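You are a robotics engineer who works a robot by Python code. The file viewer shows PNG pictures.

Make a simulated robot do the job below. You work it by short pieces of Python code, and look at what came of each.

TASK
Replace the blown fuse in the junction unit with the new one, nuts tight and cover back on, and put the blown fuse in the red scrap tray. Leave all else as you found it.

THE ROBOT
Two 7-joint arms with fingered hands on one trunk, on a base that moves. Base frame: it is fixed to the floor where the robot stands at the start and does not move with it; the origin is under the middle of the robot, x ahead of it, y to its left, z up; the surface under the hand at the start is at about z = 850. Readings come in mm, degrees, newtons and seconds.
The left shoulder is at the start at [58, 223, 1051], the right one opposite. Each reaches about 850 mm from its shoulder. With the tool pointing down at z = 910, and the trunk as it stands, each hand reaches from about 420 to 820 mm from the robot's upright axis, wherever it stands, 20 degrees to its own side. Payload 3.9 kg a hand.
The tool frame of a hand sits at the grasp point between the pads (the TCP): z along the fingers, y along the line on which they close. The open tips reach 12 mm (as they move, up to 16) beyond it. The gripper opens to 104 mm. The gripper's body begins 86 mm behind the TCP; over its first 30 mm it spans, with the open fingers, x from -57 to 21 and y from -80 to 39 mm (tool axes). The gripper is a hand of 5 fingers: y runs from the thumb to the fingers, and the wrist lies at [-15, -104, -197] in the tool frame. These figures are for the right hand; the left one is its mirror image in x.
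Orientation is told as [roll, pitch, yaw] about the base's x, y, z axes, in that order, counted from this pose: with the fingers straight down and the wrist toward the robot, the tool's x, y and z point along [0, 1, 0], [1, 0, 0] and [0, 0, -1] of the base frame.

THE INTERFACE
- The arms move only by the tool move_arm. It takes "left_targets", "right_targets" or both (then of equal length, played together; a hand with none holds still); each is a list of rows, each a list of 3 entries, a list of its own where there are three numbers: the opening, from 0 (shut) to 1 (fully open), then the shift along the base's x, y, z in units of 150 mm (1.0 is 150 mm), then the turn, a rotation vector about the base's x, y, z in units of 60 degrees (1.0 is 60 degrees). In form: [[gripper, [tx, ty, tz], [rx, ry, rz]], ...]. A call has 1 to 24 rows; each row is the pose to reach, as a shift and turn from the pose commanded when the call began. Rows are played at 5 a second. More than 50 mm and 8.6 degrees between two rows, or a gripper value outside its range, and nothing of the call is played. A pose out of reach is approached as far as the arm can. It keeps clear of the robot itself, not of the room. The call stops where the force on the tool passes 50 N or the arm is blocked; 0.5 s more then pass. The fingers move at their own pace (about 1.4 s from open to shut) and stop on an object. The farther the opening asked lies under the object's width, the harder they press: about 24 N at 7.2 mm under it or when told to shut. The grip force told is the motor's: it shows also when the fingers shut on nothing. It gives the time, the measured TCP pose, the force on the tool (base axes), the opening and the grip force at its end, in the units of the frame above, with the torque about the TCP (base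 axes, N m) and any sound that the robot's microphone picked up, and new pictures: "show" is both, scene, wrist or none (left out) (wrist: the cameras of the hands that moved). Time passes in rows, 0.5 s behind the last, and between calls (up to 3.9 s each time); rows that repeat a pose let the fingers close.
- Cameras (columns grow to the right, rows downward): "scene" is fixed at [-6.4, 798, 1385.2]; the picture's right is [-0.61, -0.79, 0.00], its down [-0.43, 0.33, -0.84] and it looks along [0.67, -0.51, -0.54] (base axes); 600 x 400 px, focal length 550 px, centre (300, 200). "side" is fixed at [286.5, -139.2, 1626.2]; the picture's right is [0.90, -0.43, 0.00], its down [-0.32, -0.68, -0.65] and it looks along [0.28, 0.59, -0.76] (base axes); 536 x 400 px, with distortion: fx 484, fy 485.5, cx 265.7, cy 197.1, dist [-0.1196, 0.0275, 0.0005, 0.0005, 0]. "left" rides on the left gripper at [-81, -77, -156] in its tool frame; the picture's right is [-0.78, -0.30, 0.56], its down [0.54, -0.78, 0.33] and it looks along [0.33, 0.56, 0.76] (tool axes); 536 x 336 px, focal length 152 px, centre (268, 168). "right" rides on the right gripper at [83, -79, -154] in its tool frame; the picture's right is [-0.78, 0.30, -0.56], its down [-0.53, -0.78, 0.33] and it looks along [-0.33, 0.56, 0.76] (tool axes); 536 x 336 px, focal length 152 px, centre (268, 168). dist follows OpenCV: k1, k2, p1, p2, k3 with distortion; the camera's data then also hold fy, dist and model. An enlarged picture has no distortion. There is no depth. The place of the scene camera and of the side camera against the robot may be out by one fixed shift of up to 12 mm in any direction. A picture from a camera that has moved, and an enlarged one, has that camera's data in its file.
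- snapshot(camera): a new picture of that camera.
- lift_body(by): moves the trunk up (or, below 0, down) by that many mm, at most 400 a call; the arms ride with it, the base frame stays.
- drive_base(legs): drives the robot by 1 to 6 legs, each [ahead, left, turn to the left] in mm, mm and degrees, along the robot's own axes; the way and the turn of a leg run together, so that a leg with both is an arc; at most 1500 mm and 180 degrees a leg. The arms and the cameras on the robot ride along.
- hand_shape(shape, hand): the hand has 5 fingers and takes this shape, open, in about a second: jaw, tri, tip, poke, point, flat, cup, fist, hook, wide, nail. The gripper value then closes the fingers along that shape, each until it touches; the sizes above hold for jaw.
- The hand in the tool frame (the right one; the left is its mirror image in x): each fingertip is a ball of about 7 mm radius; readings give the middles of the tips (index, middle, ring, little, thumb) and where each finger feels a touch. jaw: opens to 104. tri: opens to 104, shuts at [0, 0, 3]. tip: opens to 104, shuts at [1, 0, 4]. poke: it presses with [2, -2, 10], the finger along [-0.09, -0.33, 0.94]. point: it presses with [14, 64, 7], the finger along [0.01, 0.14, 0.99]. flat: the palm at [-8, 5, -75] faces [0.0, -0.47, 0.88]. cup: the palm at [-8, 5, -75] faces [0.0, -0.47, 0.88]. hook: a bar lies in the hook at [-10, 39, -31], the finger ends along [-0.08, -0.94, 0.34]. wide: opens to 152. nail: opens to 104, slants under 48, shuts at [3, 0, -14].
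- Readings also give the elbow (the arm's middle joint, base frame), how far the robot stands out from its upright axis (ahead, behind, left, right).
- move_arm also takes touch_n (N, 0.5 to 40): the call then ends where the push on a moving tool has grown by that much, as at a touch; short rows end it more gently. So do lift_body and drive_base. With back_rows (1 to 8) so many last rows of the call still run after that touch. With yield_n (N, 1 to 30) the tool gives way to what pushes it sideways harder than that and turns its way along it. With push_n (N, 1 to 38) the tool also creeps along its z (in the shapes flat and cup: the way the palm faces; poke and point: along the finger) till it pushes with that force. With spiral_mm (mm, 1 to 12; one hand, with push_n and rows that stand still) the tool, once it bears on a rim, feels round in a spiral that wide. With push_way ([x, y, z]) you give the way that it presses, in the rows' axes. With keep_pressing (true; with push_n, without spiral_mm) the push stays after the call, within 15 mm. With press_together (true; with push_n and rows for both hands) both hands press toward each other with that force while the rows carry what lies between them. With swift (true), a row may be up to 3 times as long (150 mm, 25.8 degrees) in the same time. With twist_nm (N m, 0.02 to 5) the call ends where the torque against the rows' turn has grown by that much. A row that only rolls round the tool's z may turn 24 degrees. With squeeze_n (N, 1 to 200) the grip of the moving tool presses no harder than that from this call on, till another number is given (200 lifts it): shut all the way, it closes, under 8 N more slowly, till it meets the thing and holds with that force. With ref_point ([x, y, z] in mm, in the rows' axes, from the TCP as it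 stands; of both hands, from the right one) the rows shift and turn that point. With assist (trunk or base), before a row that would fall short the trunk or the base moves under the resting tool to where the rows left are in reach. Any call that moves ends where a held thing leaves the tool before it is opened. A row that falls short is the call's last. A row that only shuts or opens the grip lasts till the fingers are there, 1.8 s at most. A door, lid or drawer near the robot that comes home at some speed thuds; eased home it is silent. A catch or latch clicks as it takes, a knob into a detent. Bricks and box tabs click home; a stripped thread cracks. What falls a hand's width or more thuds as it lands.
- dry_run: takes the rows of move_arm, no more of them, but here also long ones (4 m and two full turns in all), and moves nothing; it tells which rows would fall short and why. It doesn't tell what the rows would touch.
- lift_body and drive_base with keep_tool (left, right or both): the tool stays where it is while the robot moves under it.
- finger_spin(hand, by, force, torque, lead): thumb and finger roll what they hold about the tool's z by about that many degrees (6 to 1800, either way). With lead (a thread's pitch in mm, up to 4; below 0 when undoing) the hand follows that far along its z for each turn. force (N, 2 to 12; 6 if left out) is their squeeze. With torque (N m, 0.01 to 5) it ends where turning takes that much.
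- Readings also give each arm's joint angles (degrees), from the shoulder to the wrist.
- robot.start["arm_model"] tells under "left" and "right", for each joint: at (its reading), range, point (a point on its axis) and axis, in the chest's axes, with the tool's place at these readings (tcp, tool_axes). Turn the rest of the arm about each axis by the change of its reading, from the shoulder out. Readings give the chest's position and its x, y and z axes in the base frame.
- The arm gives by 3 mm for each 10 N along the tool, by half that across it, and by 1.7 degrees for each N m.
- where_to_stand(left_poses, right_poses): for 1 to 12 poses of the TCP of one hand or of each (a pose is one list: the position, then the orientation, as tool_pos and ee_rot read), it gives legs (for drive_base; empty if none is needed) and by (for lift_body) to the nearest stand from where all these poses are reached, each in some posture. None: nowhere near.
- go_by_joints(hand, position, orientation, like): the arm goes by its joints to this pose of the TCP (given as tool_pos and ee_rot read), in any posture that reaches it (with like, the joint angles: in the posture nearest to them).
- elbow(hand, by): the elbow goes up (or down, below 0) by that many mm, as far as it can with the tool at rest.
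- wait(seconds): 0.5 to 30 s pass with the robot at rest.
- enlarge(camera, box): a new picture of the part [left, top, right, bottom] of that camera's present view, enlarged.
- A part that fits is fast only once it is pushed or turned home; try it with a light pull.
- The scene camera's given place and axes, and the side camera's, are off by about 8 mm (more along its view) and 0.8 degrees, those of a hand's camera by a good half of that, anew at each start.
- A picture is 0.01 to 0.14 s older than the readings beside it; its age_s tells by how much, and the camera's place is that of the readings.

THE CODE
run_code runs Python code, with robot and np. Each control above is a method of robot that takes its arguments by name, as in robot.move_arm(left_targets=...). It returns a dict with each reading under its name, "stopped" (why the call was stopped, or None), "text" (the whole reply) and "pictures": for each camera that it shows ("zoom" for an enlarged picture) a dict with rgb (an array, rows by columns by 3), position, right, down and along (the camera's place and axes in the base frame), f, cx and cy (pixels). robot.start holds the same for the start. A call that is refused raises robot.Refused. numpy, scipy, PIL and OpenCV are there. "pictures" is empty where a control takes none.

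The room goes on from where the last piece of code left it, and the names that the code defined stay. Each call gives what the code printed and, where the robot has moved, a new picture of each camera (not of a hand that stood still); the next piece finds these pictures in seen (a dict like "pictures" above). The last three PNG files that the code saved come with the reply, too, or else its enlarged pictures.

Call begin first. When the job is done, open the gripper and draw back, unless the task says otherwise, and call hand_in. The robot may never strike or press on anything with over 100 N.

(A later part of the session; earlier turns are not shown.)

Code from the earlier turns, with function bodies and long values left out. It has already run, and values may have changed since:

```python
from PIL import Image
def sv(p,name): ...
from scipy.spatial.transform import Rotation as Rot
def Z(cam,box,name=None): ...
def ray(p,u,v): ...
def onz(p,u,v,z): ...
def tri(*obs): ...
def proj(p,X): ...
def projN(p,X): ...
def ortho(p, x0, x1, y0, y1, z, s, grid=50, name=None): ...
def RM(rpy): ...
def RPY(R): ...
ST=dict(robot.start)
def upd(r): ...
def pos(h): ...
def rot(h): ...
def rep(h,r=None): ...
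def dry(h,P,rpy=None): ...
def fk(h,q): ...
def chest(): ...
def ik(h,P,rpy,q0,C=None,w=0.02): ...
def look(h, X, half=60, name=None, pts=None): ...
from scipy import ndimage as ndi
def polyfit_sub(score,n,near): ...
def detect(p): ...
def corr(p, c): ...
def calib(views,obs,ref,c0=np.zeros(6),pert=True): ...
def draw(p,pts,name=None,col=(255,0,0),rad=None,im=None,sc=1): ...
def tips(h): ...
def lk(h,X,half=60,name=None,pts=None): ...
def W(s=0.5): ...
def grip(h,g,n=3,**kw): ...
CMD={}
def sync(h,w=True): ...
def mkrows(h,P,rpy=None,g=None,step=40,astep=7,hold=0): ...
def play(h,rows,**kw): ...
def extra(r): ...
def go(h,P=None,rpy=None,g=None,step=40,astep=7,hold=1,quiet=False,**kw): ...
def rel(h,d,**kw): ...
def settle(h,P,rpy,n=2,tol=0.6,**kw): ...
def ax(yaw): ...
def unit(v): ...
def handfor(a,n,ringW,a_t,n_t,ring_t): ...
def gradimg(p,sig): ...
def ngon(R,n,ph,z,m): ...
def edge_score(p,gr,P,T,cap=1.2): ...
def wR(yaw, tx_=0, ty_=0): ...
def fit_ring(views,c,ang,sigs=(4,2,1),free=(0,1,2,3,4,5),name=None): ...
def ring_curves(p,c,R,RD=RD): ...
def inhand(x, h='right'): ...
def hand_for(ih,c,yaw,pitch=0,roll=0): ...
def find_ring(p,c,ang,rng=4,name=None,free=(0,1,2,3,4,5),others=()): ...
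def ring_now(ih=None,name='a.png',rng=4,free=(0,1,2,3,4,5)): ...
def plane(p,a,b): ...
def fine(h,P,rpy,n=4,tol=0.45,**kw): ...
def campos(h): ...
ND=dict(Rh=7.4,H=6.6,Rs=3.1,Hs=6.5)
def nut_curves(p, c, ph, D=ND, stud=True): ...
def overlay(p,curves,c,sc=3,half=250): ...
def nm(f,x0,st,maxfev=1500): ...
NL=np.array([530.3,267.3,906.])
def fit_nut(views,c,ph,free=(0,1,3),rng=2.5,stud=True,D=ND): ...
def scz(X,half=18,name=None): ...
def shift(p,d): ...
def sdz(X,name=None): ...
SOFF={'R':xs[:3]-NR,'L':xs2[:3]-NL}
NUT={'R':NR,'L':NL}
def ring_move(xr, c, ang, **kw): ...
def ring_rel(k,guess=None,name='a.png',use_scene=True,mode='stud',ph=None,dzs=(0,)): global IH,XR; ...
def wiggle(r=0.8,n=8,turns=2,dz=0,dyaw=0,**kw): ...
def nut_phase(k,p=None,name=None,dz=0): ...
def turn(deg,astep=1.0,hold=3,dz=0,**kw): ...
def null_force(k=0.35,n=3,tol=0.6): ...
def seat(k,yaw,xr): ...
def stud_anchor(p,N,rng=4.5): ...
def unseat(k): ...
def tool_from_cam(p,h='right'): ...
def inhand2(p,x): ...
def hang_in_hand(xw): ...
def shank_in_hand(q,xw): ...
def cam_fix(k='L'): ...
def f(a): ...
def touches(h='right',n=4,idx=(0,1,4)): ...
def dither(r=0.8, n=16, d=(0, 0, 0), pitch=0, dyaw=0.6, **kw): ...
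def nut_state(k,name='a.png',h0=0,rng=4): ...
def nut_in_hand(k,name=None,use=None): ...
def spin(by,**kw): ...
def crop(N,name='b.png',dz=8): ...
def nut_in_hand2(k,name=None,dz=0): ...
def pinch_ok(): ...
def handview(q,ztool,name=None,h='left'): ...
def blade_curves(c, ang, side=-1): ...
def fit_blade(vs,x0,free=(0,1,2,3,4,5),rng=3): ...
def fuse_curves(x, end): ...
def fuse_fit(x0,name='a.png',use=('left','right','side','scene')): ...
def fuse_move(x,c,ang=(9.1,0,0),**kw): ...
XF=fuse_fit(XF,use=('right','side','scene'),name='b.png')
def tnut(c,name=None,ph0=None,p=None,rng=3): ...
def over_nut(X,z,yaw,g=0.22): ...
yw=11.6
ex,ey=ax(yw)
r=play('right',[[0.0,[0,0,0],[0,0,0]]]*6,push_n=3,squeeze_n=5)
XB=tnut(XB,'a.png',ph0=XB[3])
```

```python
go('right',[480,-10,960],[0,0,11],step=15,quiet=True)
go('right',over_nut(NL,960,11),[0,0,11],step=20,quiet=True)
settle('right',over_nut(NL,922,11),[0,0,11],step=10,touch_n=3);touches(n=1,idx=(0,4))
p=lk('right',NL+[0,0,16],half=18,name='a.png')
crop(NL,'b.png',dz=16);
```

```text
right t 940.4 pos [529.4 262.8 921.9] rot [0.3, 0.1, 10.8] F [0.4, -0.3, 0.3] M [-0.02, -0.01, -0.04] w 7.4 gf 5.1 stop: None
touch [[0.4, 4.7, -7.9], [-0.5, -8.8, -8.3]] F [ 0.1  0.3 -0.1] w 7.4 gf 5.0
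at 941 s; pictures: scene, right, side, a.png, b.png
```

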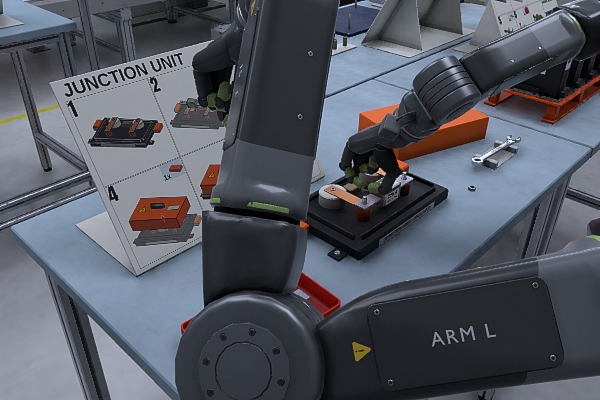

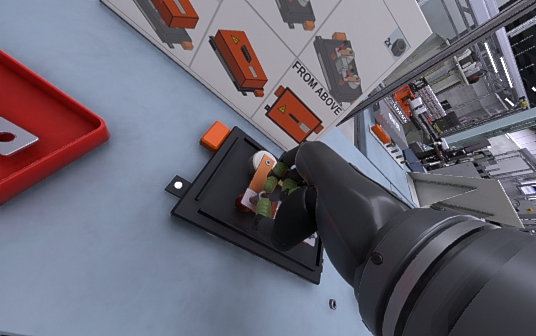

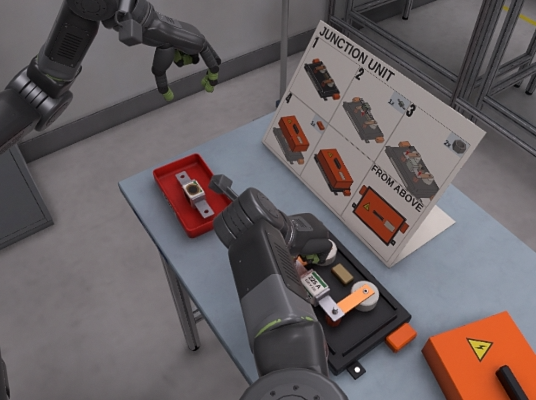

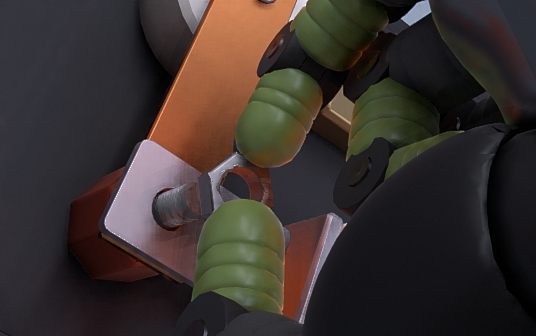

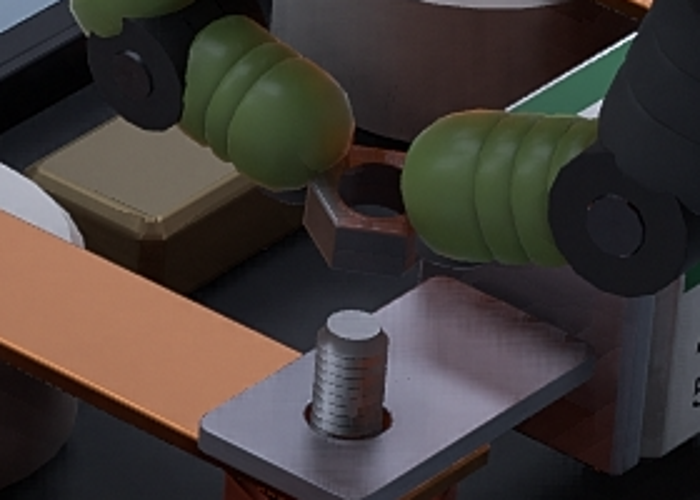

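```python
def hn_curves(p,x,occl=True):
    # x: top centre(3), phase, tilt about x, tilt about y
    R=Rot.from_euler('xy',x[4:6],degrees=True).as_matrix();cam=R.T@(p['position']-x[:3]);out=[]
    P,T=ngon(7.2,6,x[3],0,8);out.append((P,T,np.ones(len(P))))
    P,T=ngon(7.5,6,x[3],-6.2,8);nn=np.c_[T[:,1],-T[:,0]];dd=cam[:2]-P[:,:2];w=np.clip((nn*dd).sum(1)/cam[2]*8-.5,0,1);out.append((P,T,w))
    P,T=ngon(4.3,30,0,0,1);out.append((P,T,np.ones(30)))
    for a in np.radians(x[3]+60*np.arange(6)):
        v=np.array([np.cos(a),np.sin(a)]);w=float(v@cam[:2]/np.linalg.norm(cam[:2])>-0.3)
        out.append((np.c_[np.tile(7.5*v,(5,1)),-np.linspace(.8,5.5,5)],np.tile([0,0,1.],(5,1)),np.full(5,w)))
    P,T,w=[np.concatenate(z) for z in zip(*out)]
    return x[:3]+P@R.T,T@R.T,w
def greenmask(p):
    im=p['rgb'].astype(int);m=(im[...,1]>im[...,2]+12)&(im[...,1]>=im[...,0]-2)
    return ndi.binary_dilation(ndi.binary_opening(m,iterations=2),iterations=4)
def held_nut(k,x0,name='a.png',rng=3,offr=None):
    global OFFR
    N=NUT[k];p=lk('right',x0[:3]-[0,0,6],half=14)
    if offr is None: offr,sn=stud_anchor(p,N,3.0)
    OFFR=offr
    vs=[shift(p,offr),shift(scz(N+[0,0,8]),SOFF[k])];ms=[greenmask(v) for v in vs]
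    x=np.array(x0,float)
    for sig in(2.2,1.1):
        grs=[[g*~m for g in gradimg(v,sig)] for v,m in zip(vs,ms)]
        def sc(x):
            t=0
            for v,g in zip(vs,grs):
                P,T,w=hn_curves(v,x);t+=(edge_score(v,g,P,T)*w).sum()/w.sum()
            return t-2e-4*(x[4]**2+x[5]**2)*.2
        if sig>2:
            g=np.arange(-rng,rng+.1,1.)
            c=sorted((x+[a,b,cc,0,0,0] for a in g for b in g for cc in g),key=sc)[-3:]
        else: c=[x]
        r=min((nm(lambda y:-sc(y),y0,np.array([.5,.5,.5,4,4,4]),600) for y0 in c),key=lambda r:r.fun);x=r.x
    Pt,Rt=tool_from_cam(vs[0])
    with np.printoptions(precision=2): print('nut top - stud top',x[:3]-N-[0,0,6.1],'ph,tilt',x[3:],'sc %.2f'%(-r.fun/2),'in hand',Rt.T@(x[:3]-Pt),'off',offr[:2])
    if name: Image.fromarray(np.hstack([overlay(v,[hn_curves(v,x)],x[:3]-[0,0,6],s_,280) for v,s_ in zip(vs,(3,4))])).save(name)
    return x
XN=held_nut('L',np.r_[pos('right')+rot('right')@[0,-2,-10],41,0,0],offr=np.zeros(3))
```

```text
nut top - stud top [-1.3  -1.29 16.21] ph,tilt [38.43 -4.48  2.67] sc 0.38 in hand [ 2.23  1.   -6.52] off [0. 0.]
at 941 s; pictures: a.png
```

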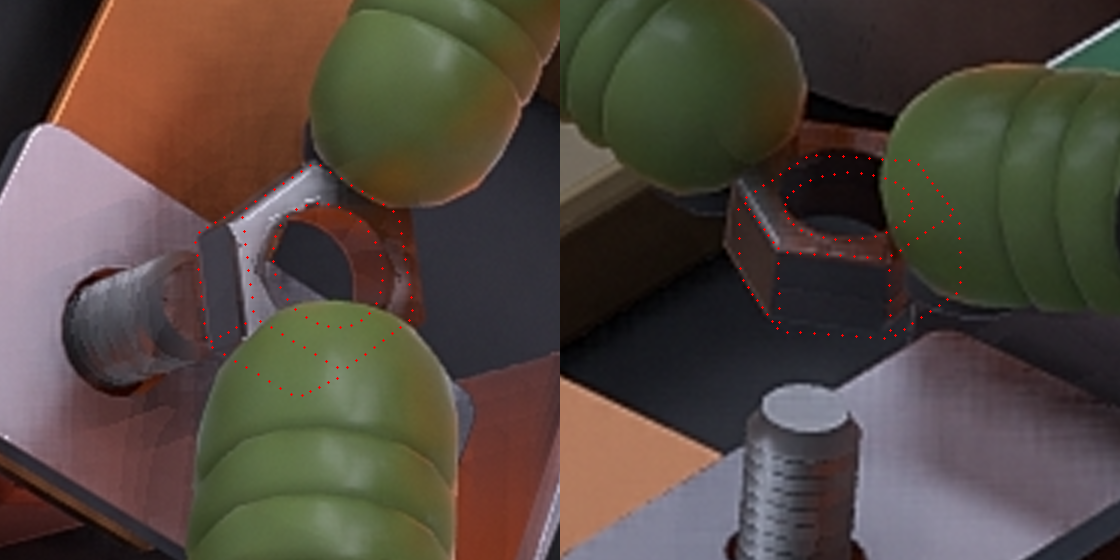

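```python
from scipy.optimize import least_squares
N=NL;x0=np.r_[pos('right')+rot('right')@[0,-2,-10],41,0,0]
p=lk('right',x0[:3]-[0,0,6],half=14);s=shift(scz(N+[0,0,8]),SOFF['L'])
def unov(v,c,sc,half,uv): 
    u0,v0=(proj(v,c)*sc).astype(int);return (np.array(uv,float)+[u0-half,v0-half]+.5)/sc-.5
cc=XN[:3]-[0,0,6]
def V(x,i,z,R_=7.3):
    R=Rot.from_euler('xy',x[4:6],degrees=True).as_matrix();a=np.radians(x[3]+60*i);return x[:3]+R@[R_*np.cos(a),R_*np.sin(a),z]
for v,sc in((p,3),(s,4)):
    u0,v0=(proj(v,cc)*sc).astype(int)
    print([((proj(v,V(XN,i,0))+.5)*sc-[u0-280,v0-280]).round().tolist() for i in range(6)])
```

```text
[[315.0, 161.0], [240.0, 211.0], [253.0, 319.0], [343.0, 373.0], [415.0, 318.0], [400.0, 214.0]]
[[181.0, 200.0], [220.0, 253.0], [328.0, 259.0], [396.0, 213.0], [357.0, 161.0], [250.0, 154.0]]
at 941 s; pictures: 1203_zoom.png, 1204_zoom.png
```

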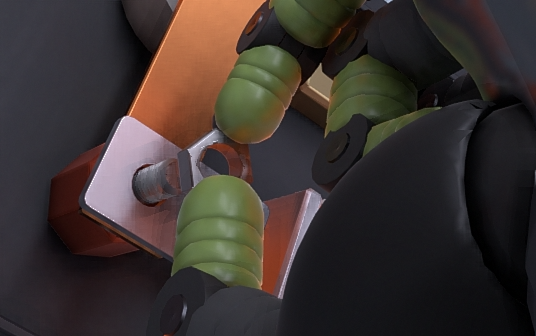

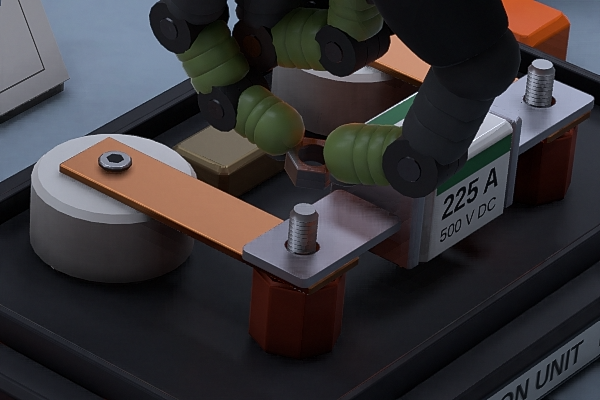

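```python
obs=[(p,3,0,0,(315,163)),(p,3,1,0,(235,220)),(p,3,2,0,(247,335)),(p,3,4,0,(425,320)),(p,3,5,0,(410,208)),(p,3,1,-6.2,(197,237)),(p,3,2,-6.2,(208,350)),
     (s,4,0,0,(172,180)),(s,4,1,0,(218,250)),(s,4,2,0,(337,258)),(s,4,0,-6.2,(165,245)),(s,4,1,-6.2,(215,318)),(s,4,2,-6.2,(330,330))]
def res(y):
    x=y[:6];o=[]
    for v,sc,i,z,uv in obs:
        o+=list(proj(v,V(x,i,z,7.4))-unov(v,cc,sc,280,uv))
    return np.array(o)
r=least_squares(res,XN);print(r.x,np.abs(r.fun).max(),r.x[:3]-N-[0,0,6.1])
x=r.x;Image.fromarray(np.hstack([overlay(v,[hn_curves(v,x)],x[:3]-[0,0,6],s_,280) for v,s_ in zip((p,s),(3,4))])).save('a.png')
Pt,Rt=tool_from_cam(p);print(Rt.T@(x[:3]-Pt))
```

```text
[528.  266.4 929.8  42.2  -5.2  -7.3] 3.338464506689661 [-2.3 -0.9 17.7]
[ 2.8  0.1 -8. ]
at 941 s; pictures: a.png
```

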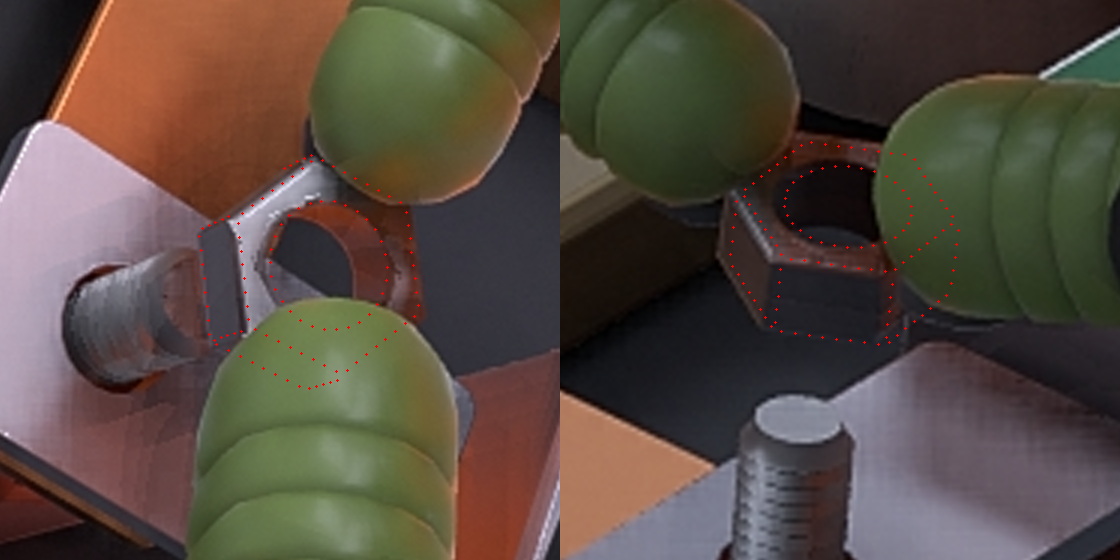

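```python
def blade_anchor(p,k,rng=3):
    e=1 if k=='L' else -1
    P,T,w=fuse_curves(XF,e);m=greenmask(p);gr=[g*~m for g in gradimg(p,1.2)];w=w.copy();w[:36]=0.7
    sc=lambda d:(edge_score(p,gr,P+[d[0],d[1],0],T)*w).sum()/w.sum()
    g=np.arange(-rng,rng+.01,.25);d=max((np.array([a,b]) for a in g for b in g),key=sc)
    r=nm(lambda d:-sc(d),d,[.1,.1]);return np.r_[r.x,0],-r.fun
off,sn=blade_anchor(p,'L');print(off,sn,'scene check',blade_anchor(s,'L'))
p2=shift(p,off)
def res(y):
    x=y[:6];o=[]
    for v,sc,i,z,uv in obs:
        v2=p2 if v is p else v
        o+=list(proj(v2,V(x,i,z,7.4))-unov(v,cc,sc,280,uv))
    return np.array(o)
r=least_squares(res,XN);print(r.x,np.abs(r.fun).max(),r.x[:3]-N-[0,0,6.1])
x=r.x;Pp,Tt=ngon(ND['Rs'],30,0,ND['Hs'],1)
Image.fromarray(np.hstack([overlay(v,[hn_curves(v,x),fuse_curves(XF,1),(Pp+NL,Tt,np.ones(30))],x[:3]-[0,0,12],s_,280) for v,s_ in zip((p2,s),(3,3))])).save('a.png')
XN=x;print('bottom',x[:3]+Rot.from_euler('xy',x[4:6],degrees=True).apply([0,0,-6.2])-NL-[0,0,6.1])
```

```text
[-1.8 -0.1  0. ] 0.7562657095896689 scene check (array([-0.,  0.,  0.]), np.float64(0.8785279336695363))
[529.7 266.2 929.3  42.9  -6.5  -7. ] 2.8253174261371896 [-0.6 -1.1 17.2]
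bottom [ 0.2 -1.8 11.1]
at 941 s; pictures: a.png
```

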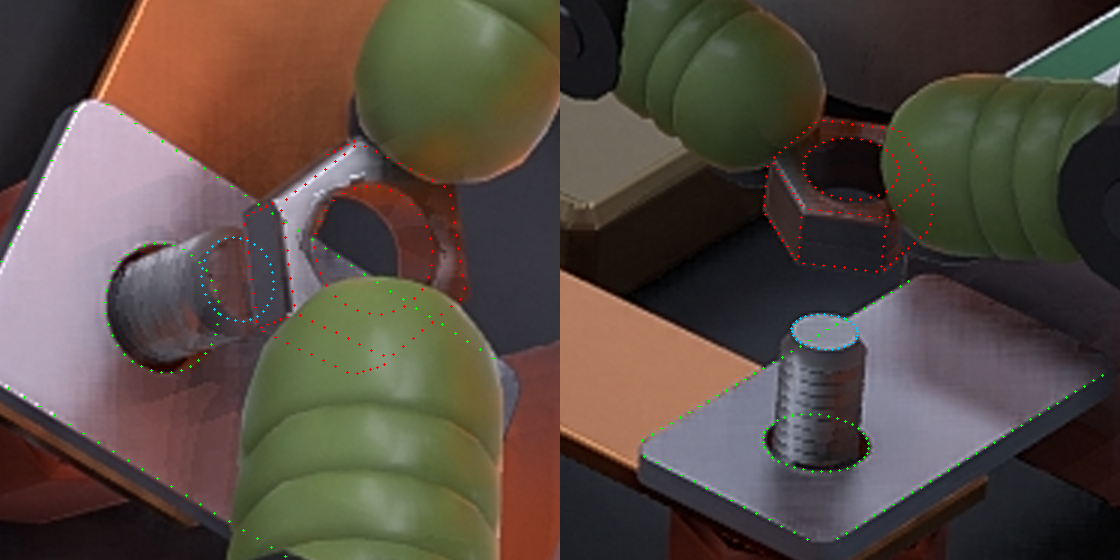

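```python
def nut_bottom(x): return x[:3]+Rot.from_euler('xy',x[4:6],degrees=True).apply([0,0,-6.2])
def nut_move(x,b,dt=(0,0),**kw):
    dR=Rot.from_euler('xy',dt,degrees=True).as_matrix();P0,Rc=CMD['right'];b0=nut_bottom(x);arm=b0-pos('right')
    P=P0+arm-dR@arm+(np.array(b)-b0);kw.setdefault('step',3);kw.setdefault('astep',2);kw.setdefault('hold',1)
    r=go('right',P,dR@Rc,**kw)
    y=x.copy();y[4:6]+=dt;y[:3]+=np.array(b)-nut_bottom(y);return y
def held2(k,x0,rng=1.5):
    p=lk('right',x0[:3]-[0,0,6],half=14);off,sn=blade_anchor(p,k)
    x=held_nut(k,x0,rng=rng,offr=off);print('bottom',nut_bottom(x)-NUT[k]-[0,0,6.1]);return x
xg=nut_move(XN,NL+[0,0,6.1+2.5],dt=(4,4),touch_n=2)
XN=held2('L',xg)
```

```text
right t 941.9 pos [529.5 264.4 914. ] rot [4.9, 3.4, 11.2] F [-0.1, 0.2, -0.2] M [0.0, 0.0, -0.03] w 7.4 gf 4.8 stop: None
   > right_touch: [[0.9, 5.7, -7.4], -, -, -, [-0.1, -8.0, -7.7]]
nut top - stud top [ 0.41 -0.11  9.76] ph,tilt [41.1  -3.66 -5.17] sc 0.50 in hand [ 2.77 -0.14 -7.59] off [-0.52 -0.95]
bottom [ 1.  -0.5  3.6]
at 942 s; pictures: scene, right, side, a.png
```

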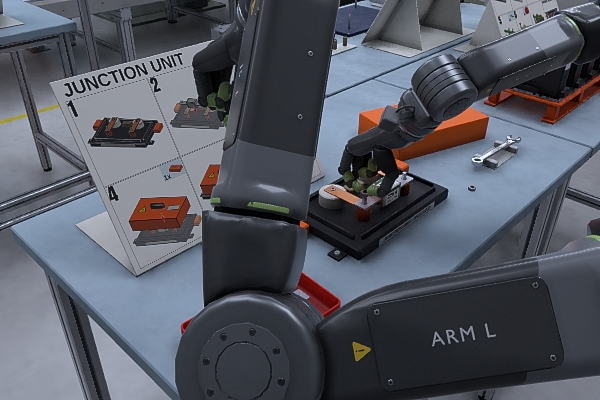

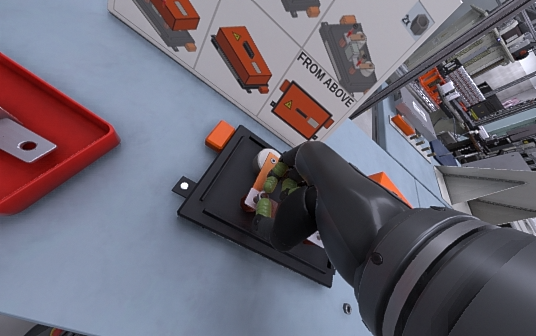

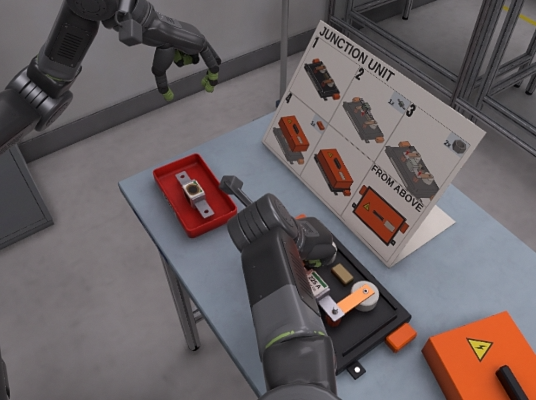

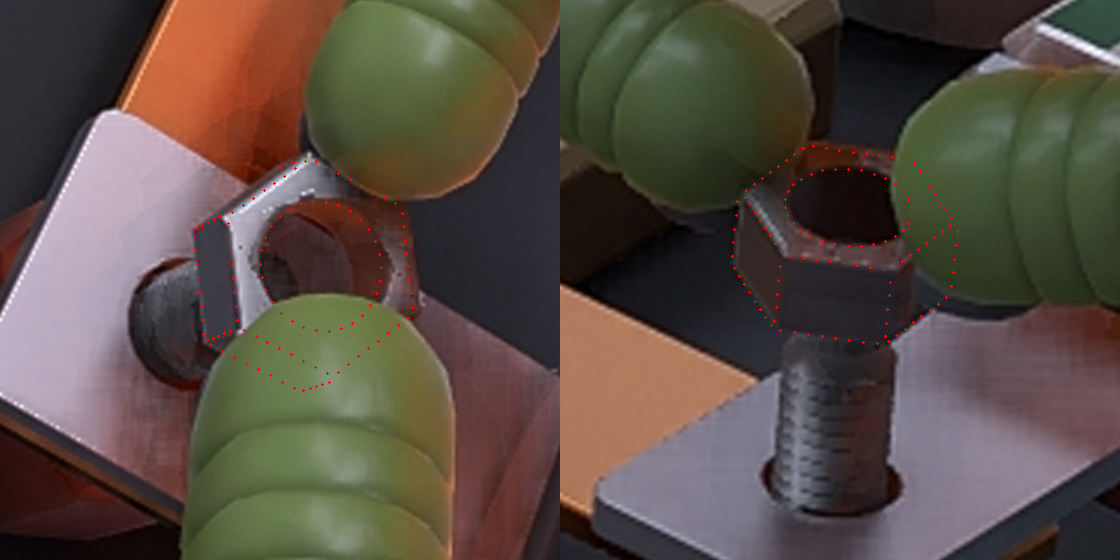

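```python
xg=nut_move(XN,NL+[0,0,6.1+2.0],dt=(1,2),quiet=True)
xg=nut_move(xg,NL+[0,0,6.1-3.5],touch_n=1.5,step=1.0)
XN=held2('L',xg,rng=2)
```

```text
right t 945.0 pos [530.1 265.6 906.3] rot [6.4, 5.2, 11.3] F [0.0, -0.6, 0.1] M [0.0, 0.0, 0.02] w 7.1 gf 4.5 stop: stopped in row 7 (right hand): the force on the tool changed by as much as was asked; the commanded pose now lies on the row's line, as far along as the tool got
   > right_touch: [[0.1, 4.3, -8.1], -, -, -, [0.5, -9.6, -7.4]]
   > stopped in row 7 (right hand): the force on the tool changed by as much as was asked; the commanded pose now lies on the row's line, as far along as the tool got
nut top - stud top [0.1  0.6  1.74] ph,tilt [38.6  -4.65 -8.42] sc 0.57 in hand [ 2.9  -0.6  -7.44] off [-0.91 -0.64]
bottom [ 1.   0.1 -4.4]
at 945 s; pictures: scene, right, side, a.png
```

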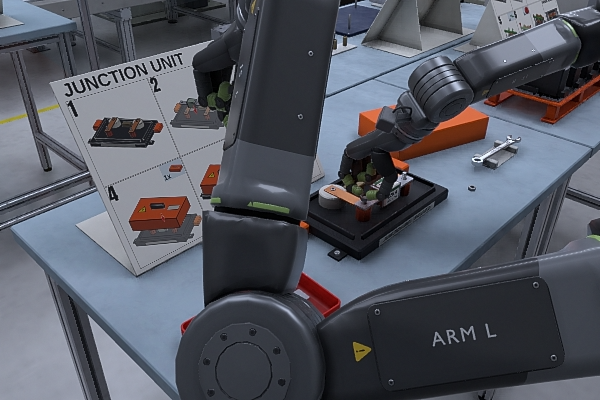

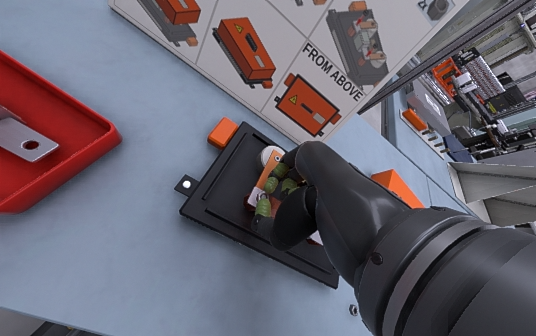

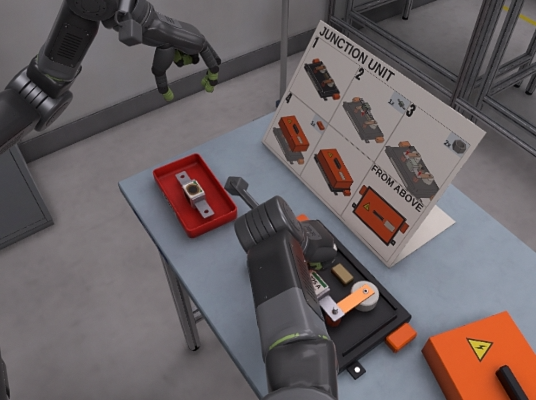

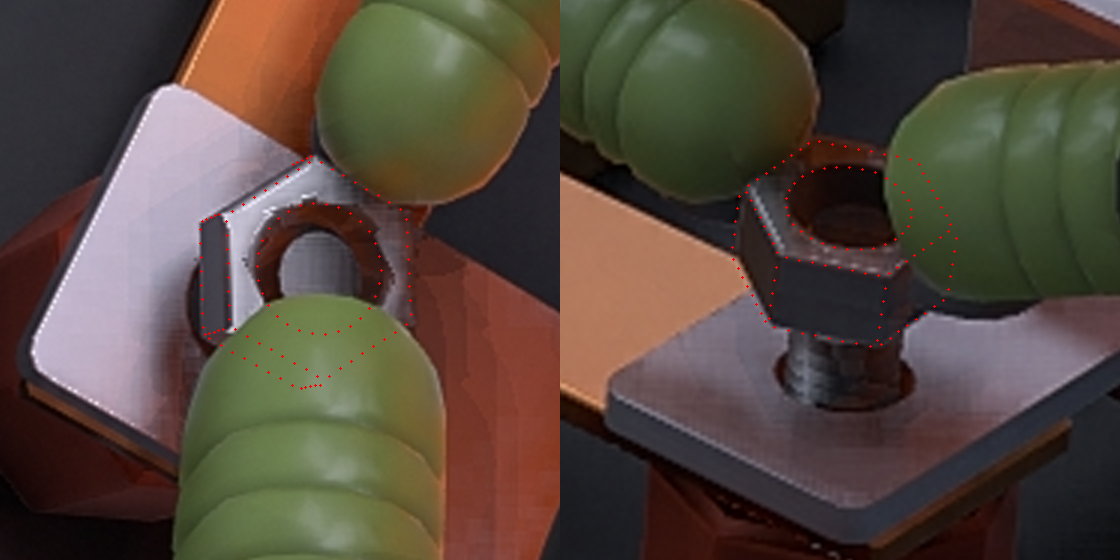

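```python
grip('right',0.2,n=4)
W()
print(nut_state('L','a.png',h0=5,rng=4));crop(NL,'b.png');
```

```text
right t 947.0 pos [530.3 265.9 906.2] rot [6.3, 5.3, 11.3] F [-0.1, -0.3, -0.7] M [0.04, -0.01, 0.0] w 20.8 gf 0.1 stop: None
   > left_mean force: [-0.06, -0.02, 0.01]
   > right_mean force: [0.17, -0.18, 0.2]
nut L rise 5.00 phase 40 score 1.47
(np.float64(5.0), np.float64(40.0))
at 948 s; pictures: scene, right, side, a.png, b.png
```

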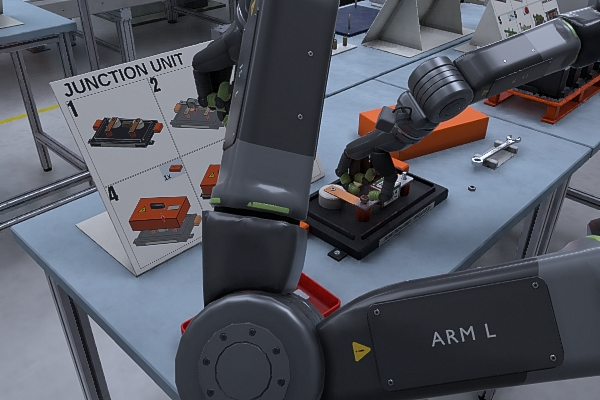

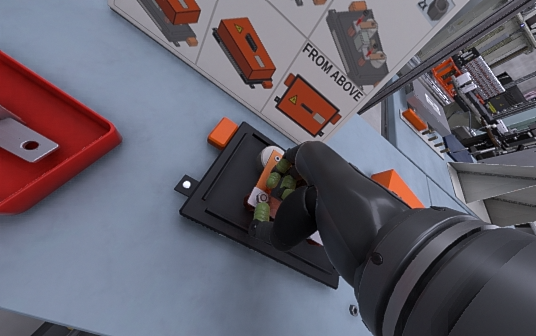

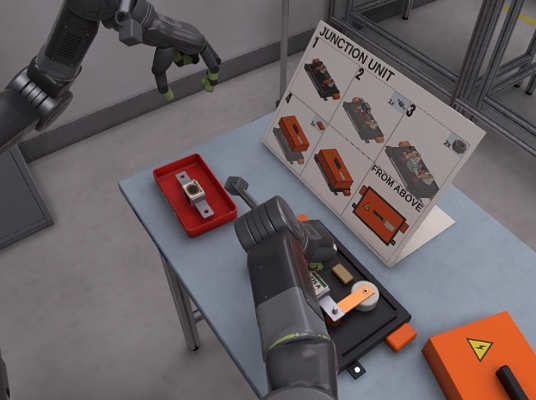

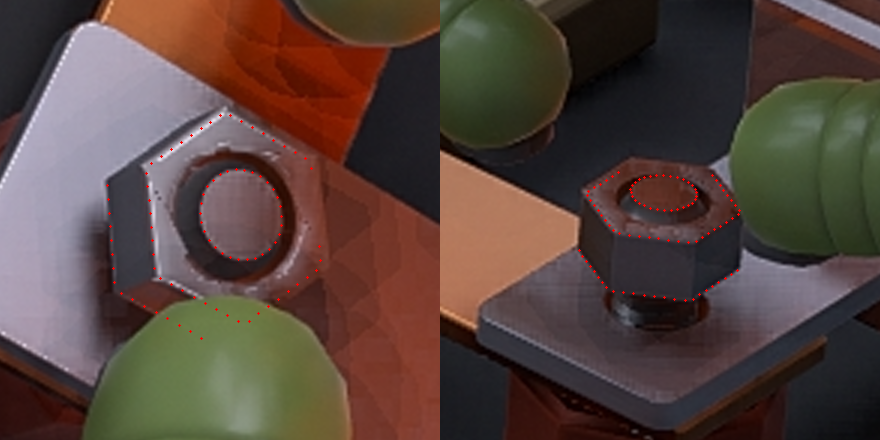

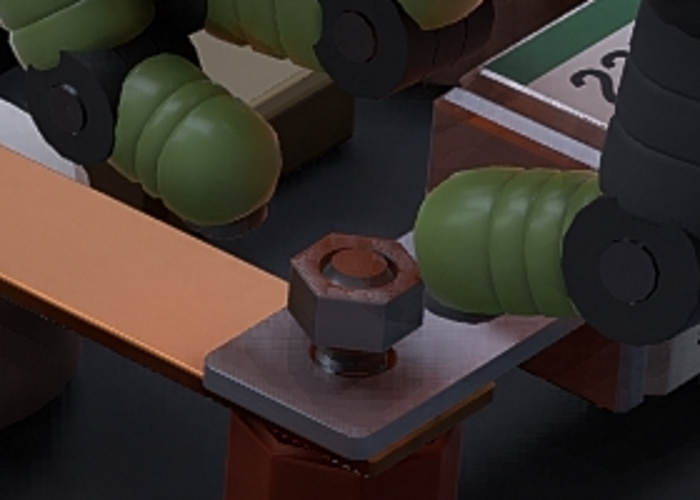

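```python
def centre_pinch(k,want=(3.3,0.3,-10.6),n=3,yaw=11,name='a.png'):
    N=NUT[k]
    for i in range(n):
        p=lk('right',N+[0,0,3],half=16);off,s=stud_anchor(p,N,3.0);q=shift(p,off)
        Pt,Rt=tool_from_cam(q);v=Rt.T@(N-Pt);print('seat top in hand',v,'off',off[:2],'sc %.2f'%s,'z',pos('right')[2])
        e=v-np.array(want)
        if (abs(e[0])<0.8 and abs(e[1])<0.8 and abs(e[2])<0.7) or i==n-1: break
        d=rot('right')@e;rel('right',d*0.9,step=2,touch_n=2,quiet=True,hold=2);W()
    if name: draw(q,Pt+np.array(ST['right_fingertips'])[[0,4]]@Rt.T,name,rad=7,col=(0,255,255),im=draw(q,[N+[0,0,ND['Hs']]],rad=3,sc=2),sc=2)
    return v
go('right',over_nut(NL,904,11),[0,0,11],step=2,astep=2,quiet=True,touch_n=2);W()
v=centre_pinch('L',want=(3.3,0.3,-3),n=2,name=None)
rel('right',rot('right')@(v-[3.3,0.3,-10.6]),step=2,touch_n=2,quiet=True,hold=2);W()
v=centre_pinch('L');rep('right');crop(NL,'b.png');
```

```text
seat top in hand [ 1.3  0.3 -1. ] off [ 1.8 -1.5] sc 0.90 z 904.8
seat top in hand [ 3.2  0.3 -3.8] off [-0.5 -0.7] sc 0.81 z 902.8
seat top in hand [  4.1  -0.6 -10.8] off [-1.3 -0.4] sc 0.80 z 895.1
seat top in hand [ 2.9  1.6 -8.8] off [ 1.7 -2.1] sc 0.82 z 895.3
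seat top in hand [  3.5  -0.1 -11.6] off [ 0.6 -1.1] sc 0.74 z 895.4
right t 955.6 pos [532.  263.2 895.4] rot [0.1, 0.3, 10.9] F [0.2, -0.2, 1.1] M [0.0, -0.01, 0.05] w 21.0 gf 0.2 stop: None
at 956 s; pictures: scene, right, side, a.png, b.png
```

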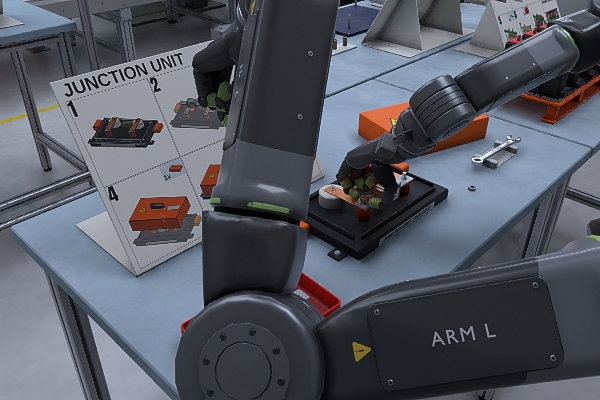

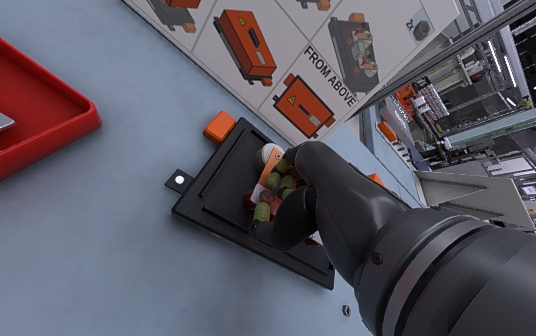

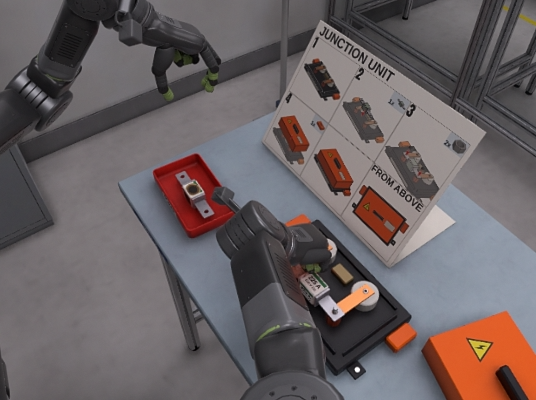

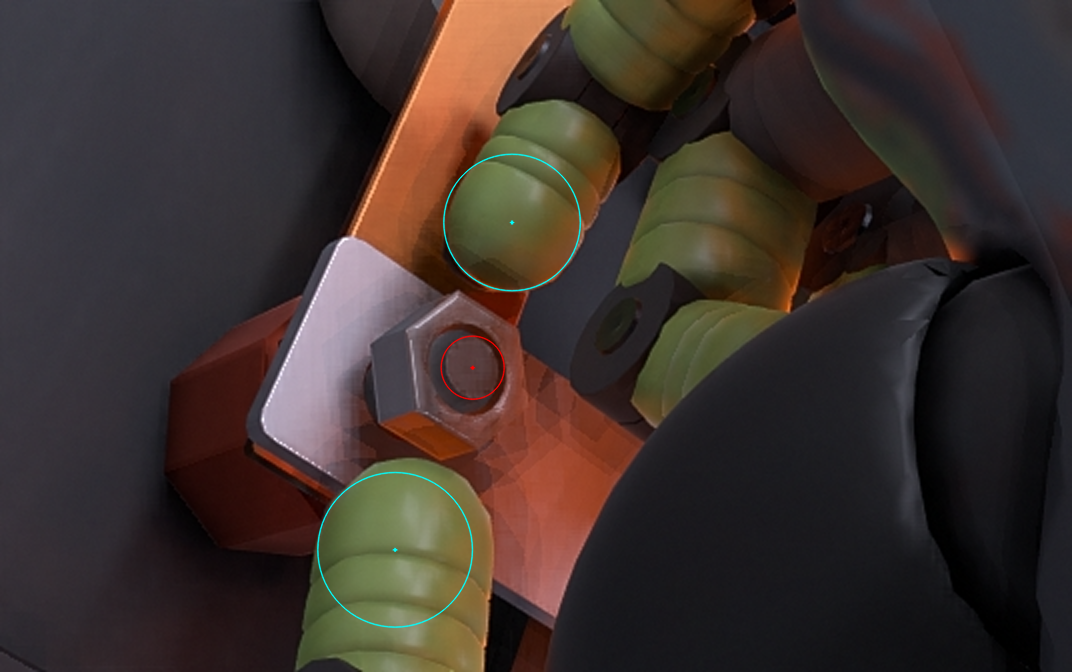

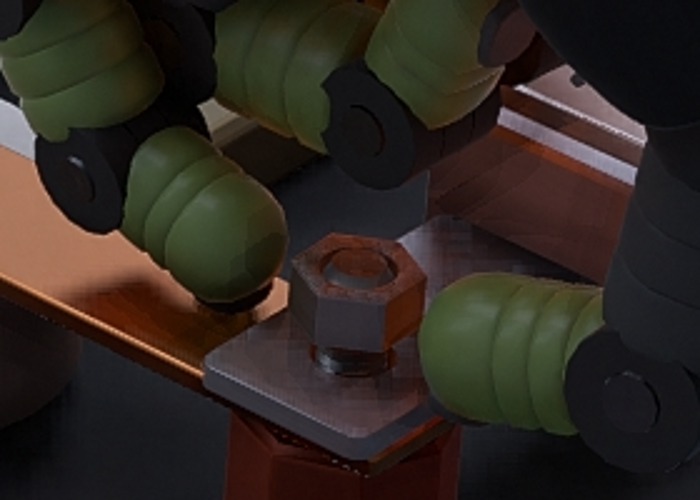

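```python
ok=pinch_ok();print(ok)
if ok:
    r=spin(360,force=5)
    W();print(nut_state('L','a.png',h0=1,rng=6));crop(NL,'b.png')
```

```text
right t 957.4 pos [532.1 263.3 895.8] rot [0.1, 0.2, 10.9] F [1.0, 0.6, 1.4] M [0.01, -0.04, -0.02] w 12.6 gf 3.8 stop: stopped in row 4 (right hand): the held thing left the tool; the commanded pose is now the measured one
   > left_mean force: [0.1, -0.15, -0.05]
   > right_mean force: [0.22, -0.13, 0.61]
   > right_touch: [[3.0, 8.3, -6.9], -, -, -, [3.7, -9.3, -15.2]]
   > stopped in row 4 (right hand): the held thing left the tool; the commanded pose is now the measured one
touch [[3.6, 8.5, -6.6], [3.5, -8.6, -15.4]] F [-0.5 -0.6  0.8] w 12.6 gf 4.1
False
at 959 s; pictures: scene, right, side
```

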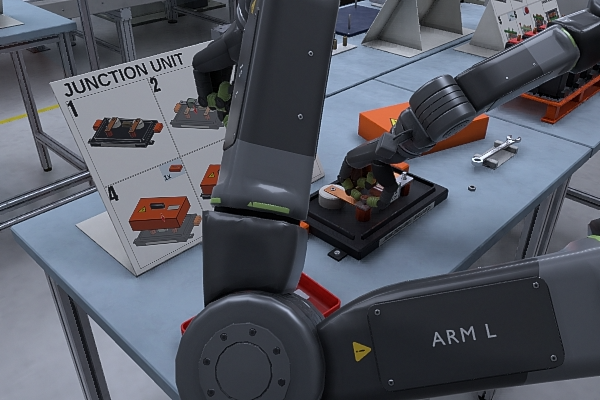

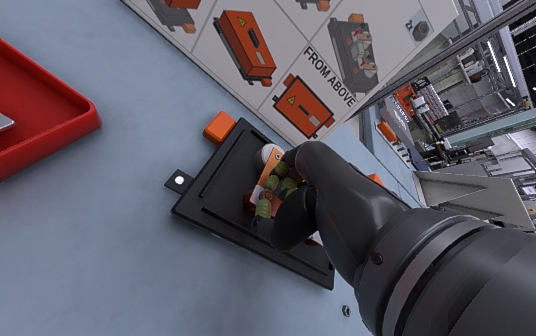

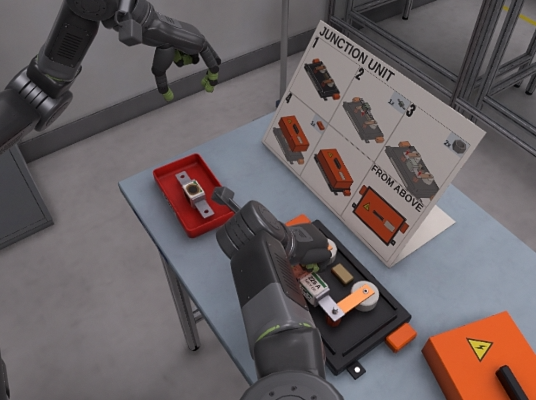

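```python
grip('right',0.2,n=3)
rel('right',[0,0,2.2],step=1.2,quiet=True,hold=2);W()
v=centre_pinch('L',n=1,name=None)
ok=pinch_ok();print(ok)
if ok:
    r=spin(360,force=5)
    W();print(nut_state('L','a.png',h0=1,rng=6));crop(NL,'b.png')
```

```text
right t 962.7 pos [532.4 263.5 895.6] rot [0.1, 0.3, 10.9] F [-0.4, -0.6, 0.2] M [0.0, 0.01, 0.0] w 20.3 gf 0.1 stop: None
   > left_mean force: [0.09, -0.1, -0.03]
   > right_mean force: [-0.32, 0.0, 0.44]
seat top in hand [ 4.  -0.8 -9.2] off [ 0.4 -0.9] sc 0.61 z 898.0
right t 965.9 pos [531.5 262.3 898. ] rot [0.1, 0.2, 10.9] F [-1.2, -0.6, 0.1] M [-0.03, -0.03, 0.0] w 8.0 gf 3.8 stop: None
   > left_mean force: [0.08, -0.13, 0.11]
   > right_mean force: [-0.01, -0.17, -0.07]
   > right_touch: [[2.5, 5.0, -12.7], -, -, -, [3.0, -8.2, -15.4]]
touch [[2.8, 3.8, -13.5], [3.4, -8.8, -15.3]] F [-0.8 -0.4  0.2] w 8.0 gf 4.3
True
right t 991.3 pos [531.6 262.4 897.8] rot [0.1, 0.3, 10.9] F [-1.2, 0.9, -0.7] M [0.01, 0.04, 0.01] w 14.3 gf 0.0 stop: None
   > fingers rolled: 357.0
   > strokes: 12
nut L rise 4.00 phase 50 score 0.85
(np.float64(4.0), np.float64(50.0))
at 992 s; pictures: scene, right, side, a.png, b.png
```

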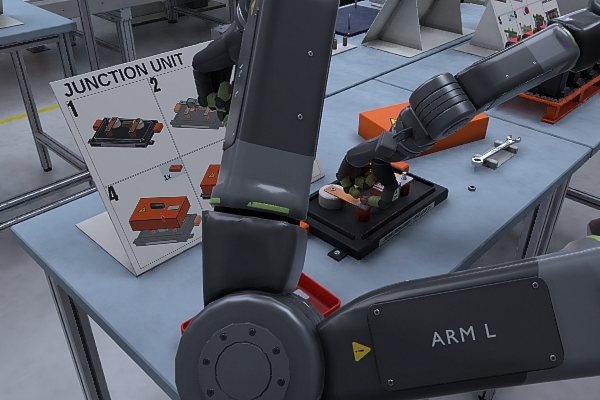

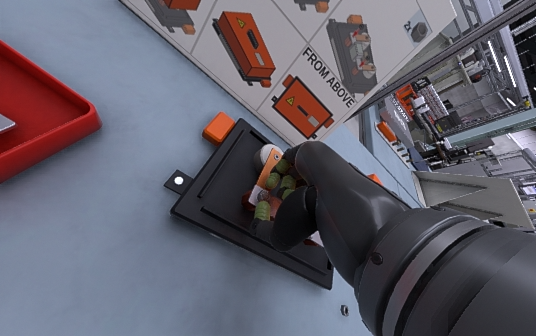

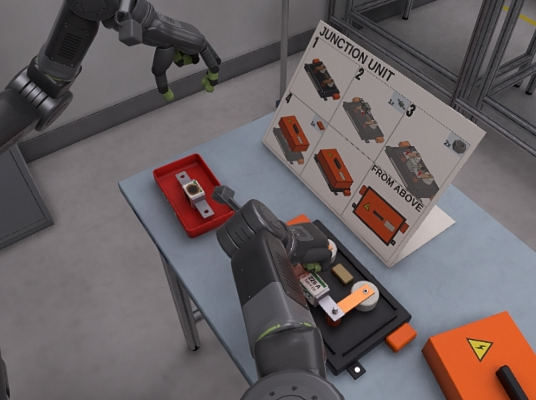

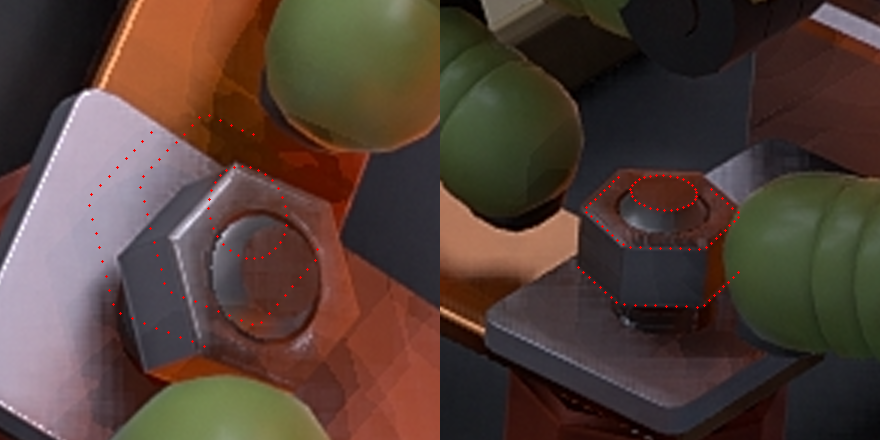

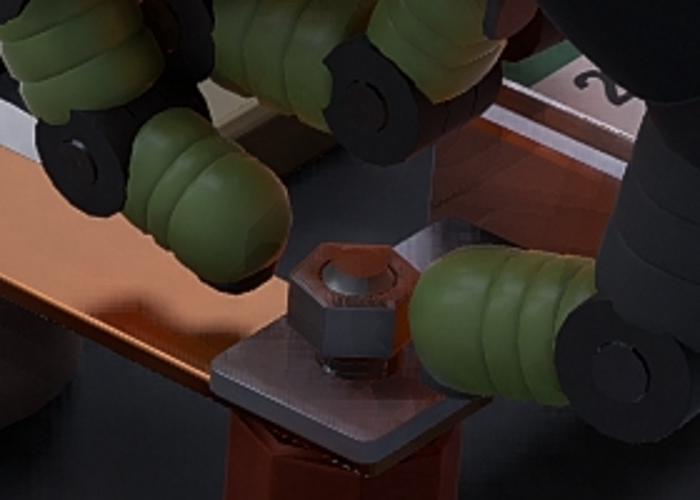

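```python
def nut_rise(k,name='a.png',lo=-1,hi=6.5):
    N=NUT[k];s=shift(scz(N+[0,0,8]),SOFF[k]);m=greenmask(s);gr=[g*~m for g in gradimg(s,1.0)];best=[]
    for dz in np.arange(lo,hi,.2):
        for ph in np.arange(0,60,2.):
            D=dict(ND,Hs=max(ND['Hs']-dz,0.1));P,T,w=nut_curves(s,N+[0,0,dz],ph,D,stud=True);P,T,w=P[:96],T[:96],w[:96]
            best.append(((edge_score(s,gr,P,T)*w).sum()/w.sum(),dz,ph))
    t,dz,ph=max(best);print('nut',k,'rise %.2f phase %.0f score %.2f'%(dz,ph,t))
    if name: Image.fromarray(overlay(s,[nut_curves(s,N+[0,0,dz],ph,dict(ND,Hs=ND['Hs']-dz))],N+[0,0,3],4,250)).save(name)
    return dz,ph
grip('right',0.19,n=2)
ex,ey=ax(11)
rel('right',-1.3*ey+[0,0,-0.6],step=1.2,quiet=True,hold=2);W()
ok=pinch_ok();print(ok)
if ok:
    r=spin(360,force=5)
    W();nut_rise('L')
```

```text
right t 992.5 pos [531.7 262.3 897.9] rot [0.1, 0.2, 10.9] F [0.1, 0.0, 0.9] M [0.0, 0.02, 0.0] w 19.1 gf 0.0 stop: None
   > left_mean force: [-0.24, -0.08, 0.13]
   > right_mean force: [-0.12, -0.04, -0.06]
right t 995.5 pos [530.8 261.4 896.7] rot [0.1, 0.3, 10.9] F [2.1, -0.3, 0.7] M [0.01, 0.03, 0.01] w 8.9 gf 4.1 stop: None
   > left_mean force: [-0.06, 0.13, 0.1]
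   > right_mean force: [0.67, 0.16, 0.0]
   > right_touch: [[3.2, 5.6, -12.8], -, -, -, [2.6, -7.1, -16.3]]
touch [[3.6, 5.6, -13.2], [3.4, -7.1, -15.6]] F [ 1.2 -0.   0.4] w 8.8 gf 3.8
True
right t 1020.9 pos [530.5 261.1 896.3] rot [0.0, 0.3, 10.9] F [0.0, -0.7, 0.6] M [-0.02, 0.02, -0.01] w 14.5 gf 0.0 stop: None
   > fingers rolled: 359.0
   > strokes: 12
nut L rise 2.60 phase 56 score 0.49
at 1021 s; pictures: scene, side, a.png
```

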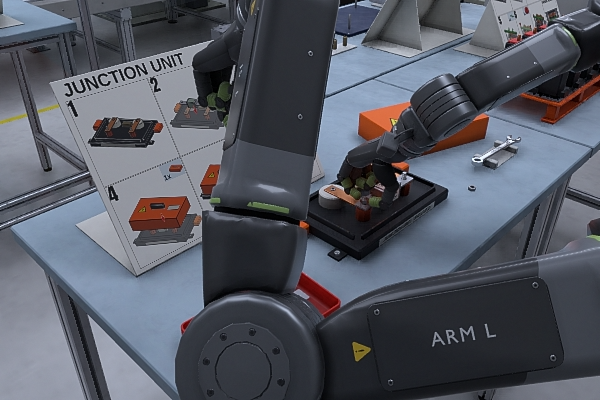

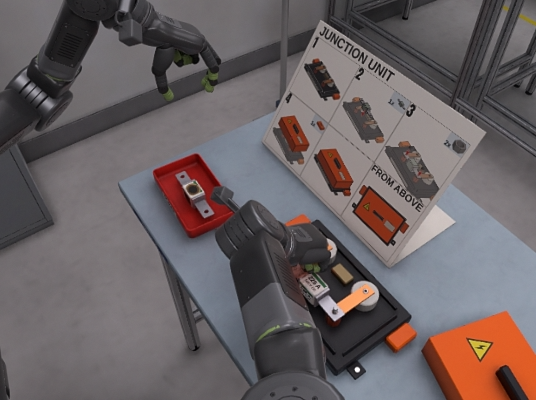

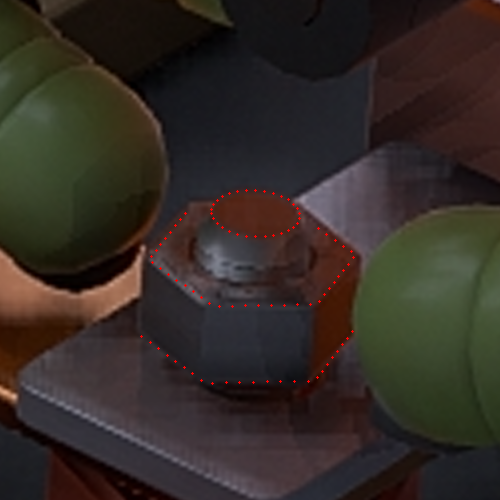

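```python
r=spin(360,force=5);W();dz,ph=nut_rise('L','a.png')
if dz>0.5:
    r=spin(360,force=5);W();dz,ph=nut_rise('L','b.png')
```

```text
right t 1043.9 pos [530.6 261.  896.3] rot [0.0, 0.3, 10.9] F [0.2, 0.5, 1.4] M [0.0, -0.01, -0.01] w 16.4 gf 0.1 stop: None
   > left_mean force: [0.0, 0.16, 0.14]
   > right_mean force: [1.22, 0.12, 0.17]
   > fingers rolled: 358.0
   > strokes: 10
nut L rise 1.00 phase 52 score 0.51
right t 1066.9 pos [530.5 261.2 896.3] rot [0.1, 0.3, 10.9] F [0.7, -0.3, 1.1] M [0.0, 0.01, -0.05] w 16.0 gf 0.1 stop: it turns too hard, or the strokes slip, at about 0.05 N m
   > left_mean force: [-0.13, -0.13, 0.14]
   > right_mean force: [1.45, -0.4, 0.77]
   > fingers rolled: 350.0
   > strokes: 10
nut L rise -0.00 phase 22 score 0.58
at 1067 s; pictures: scene, side, a.png, b.png
```

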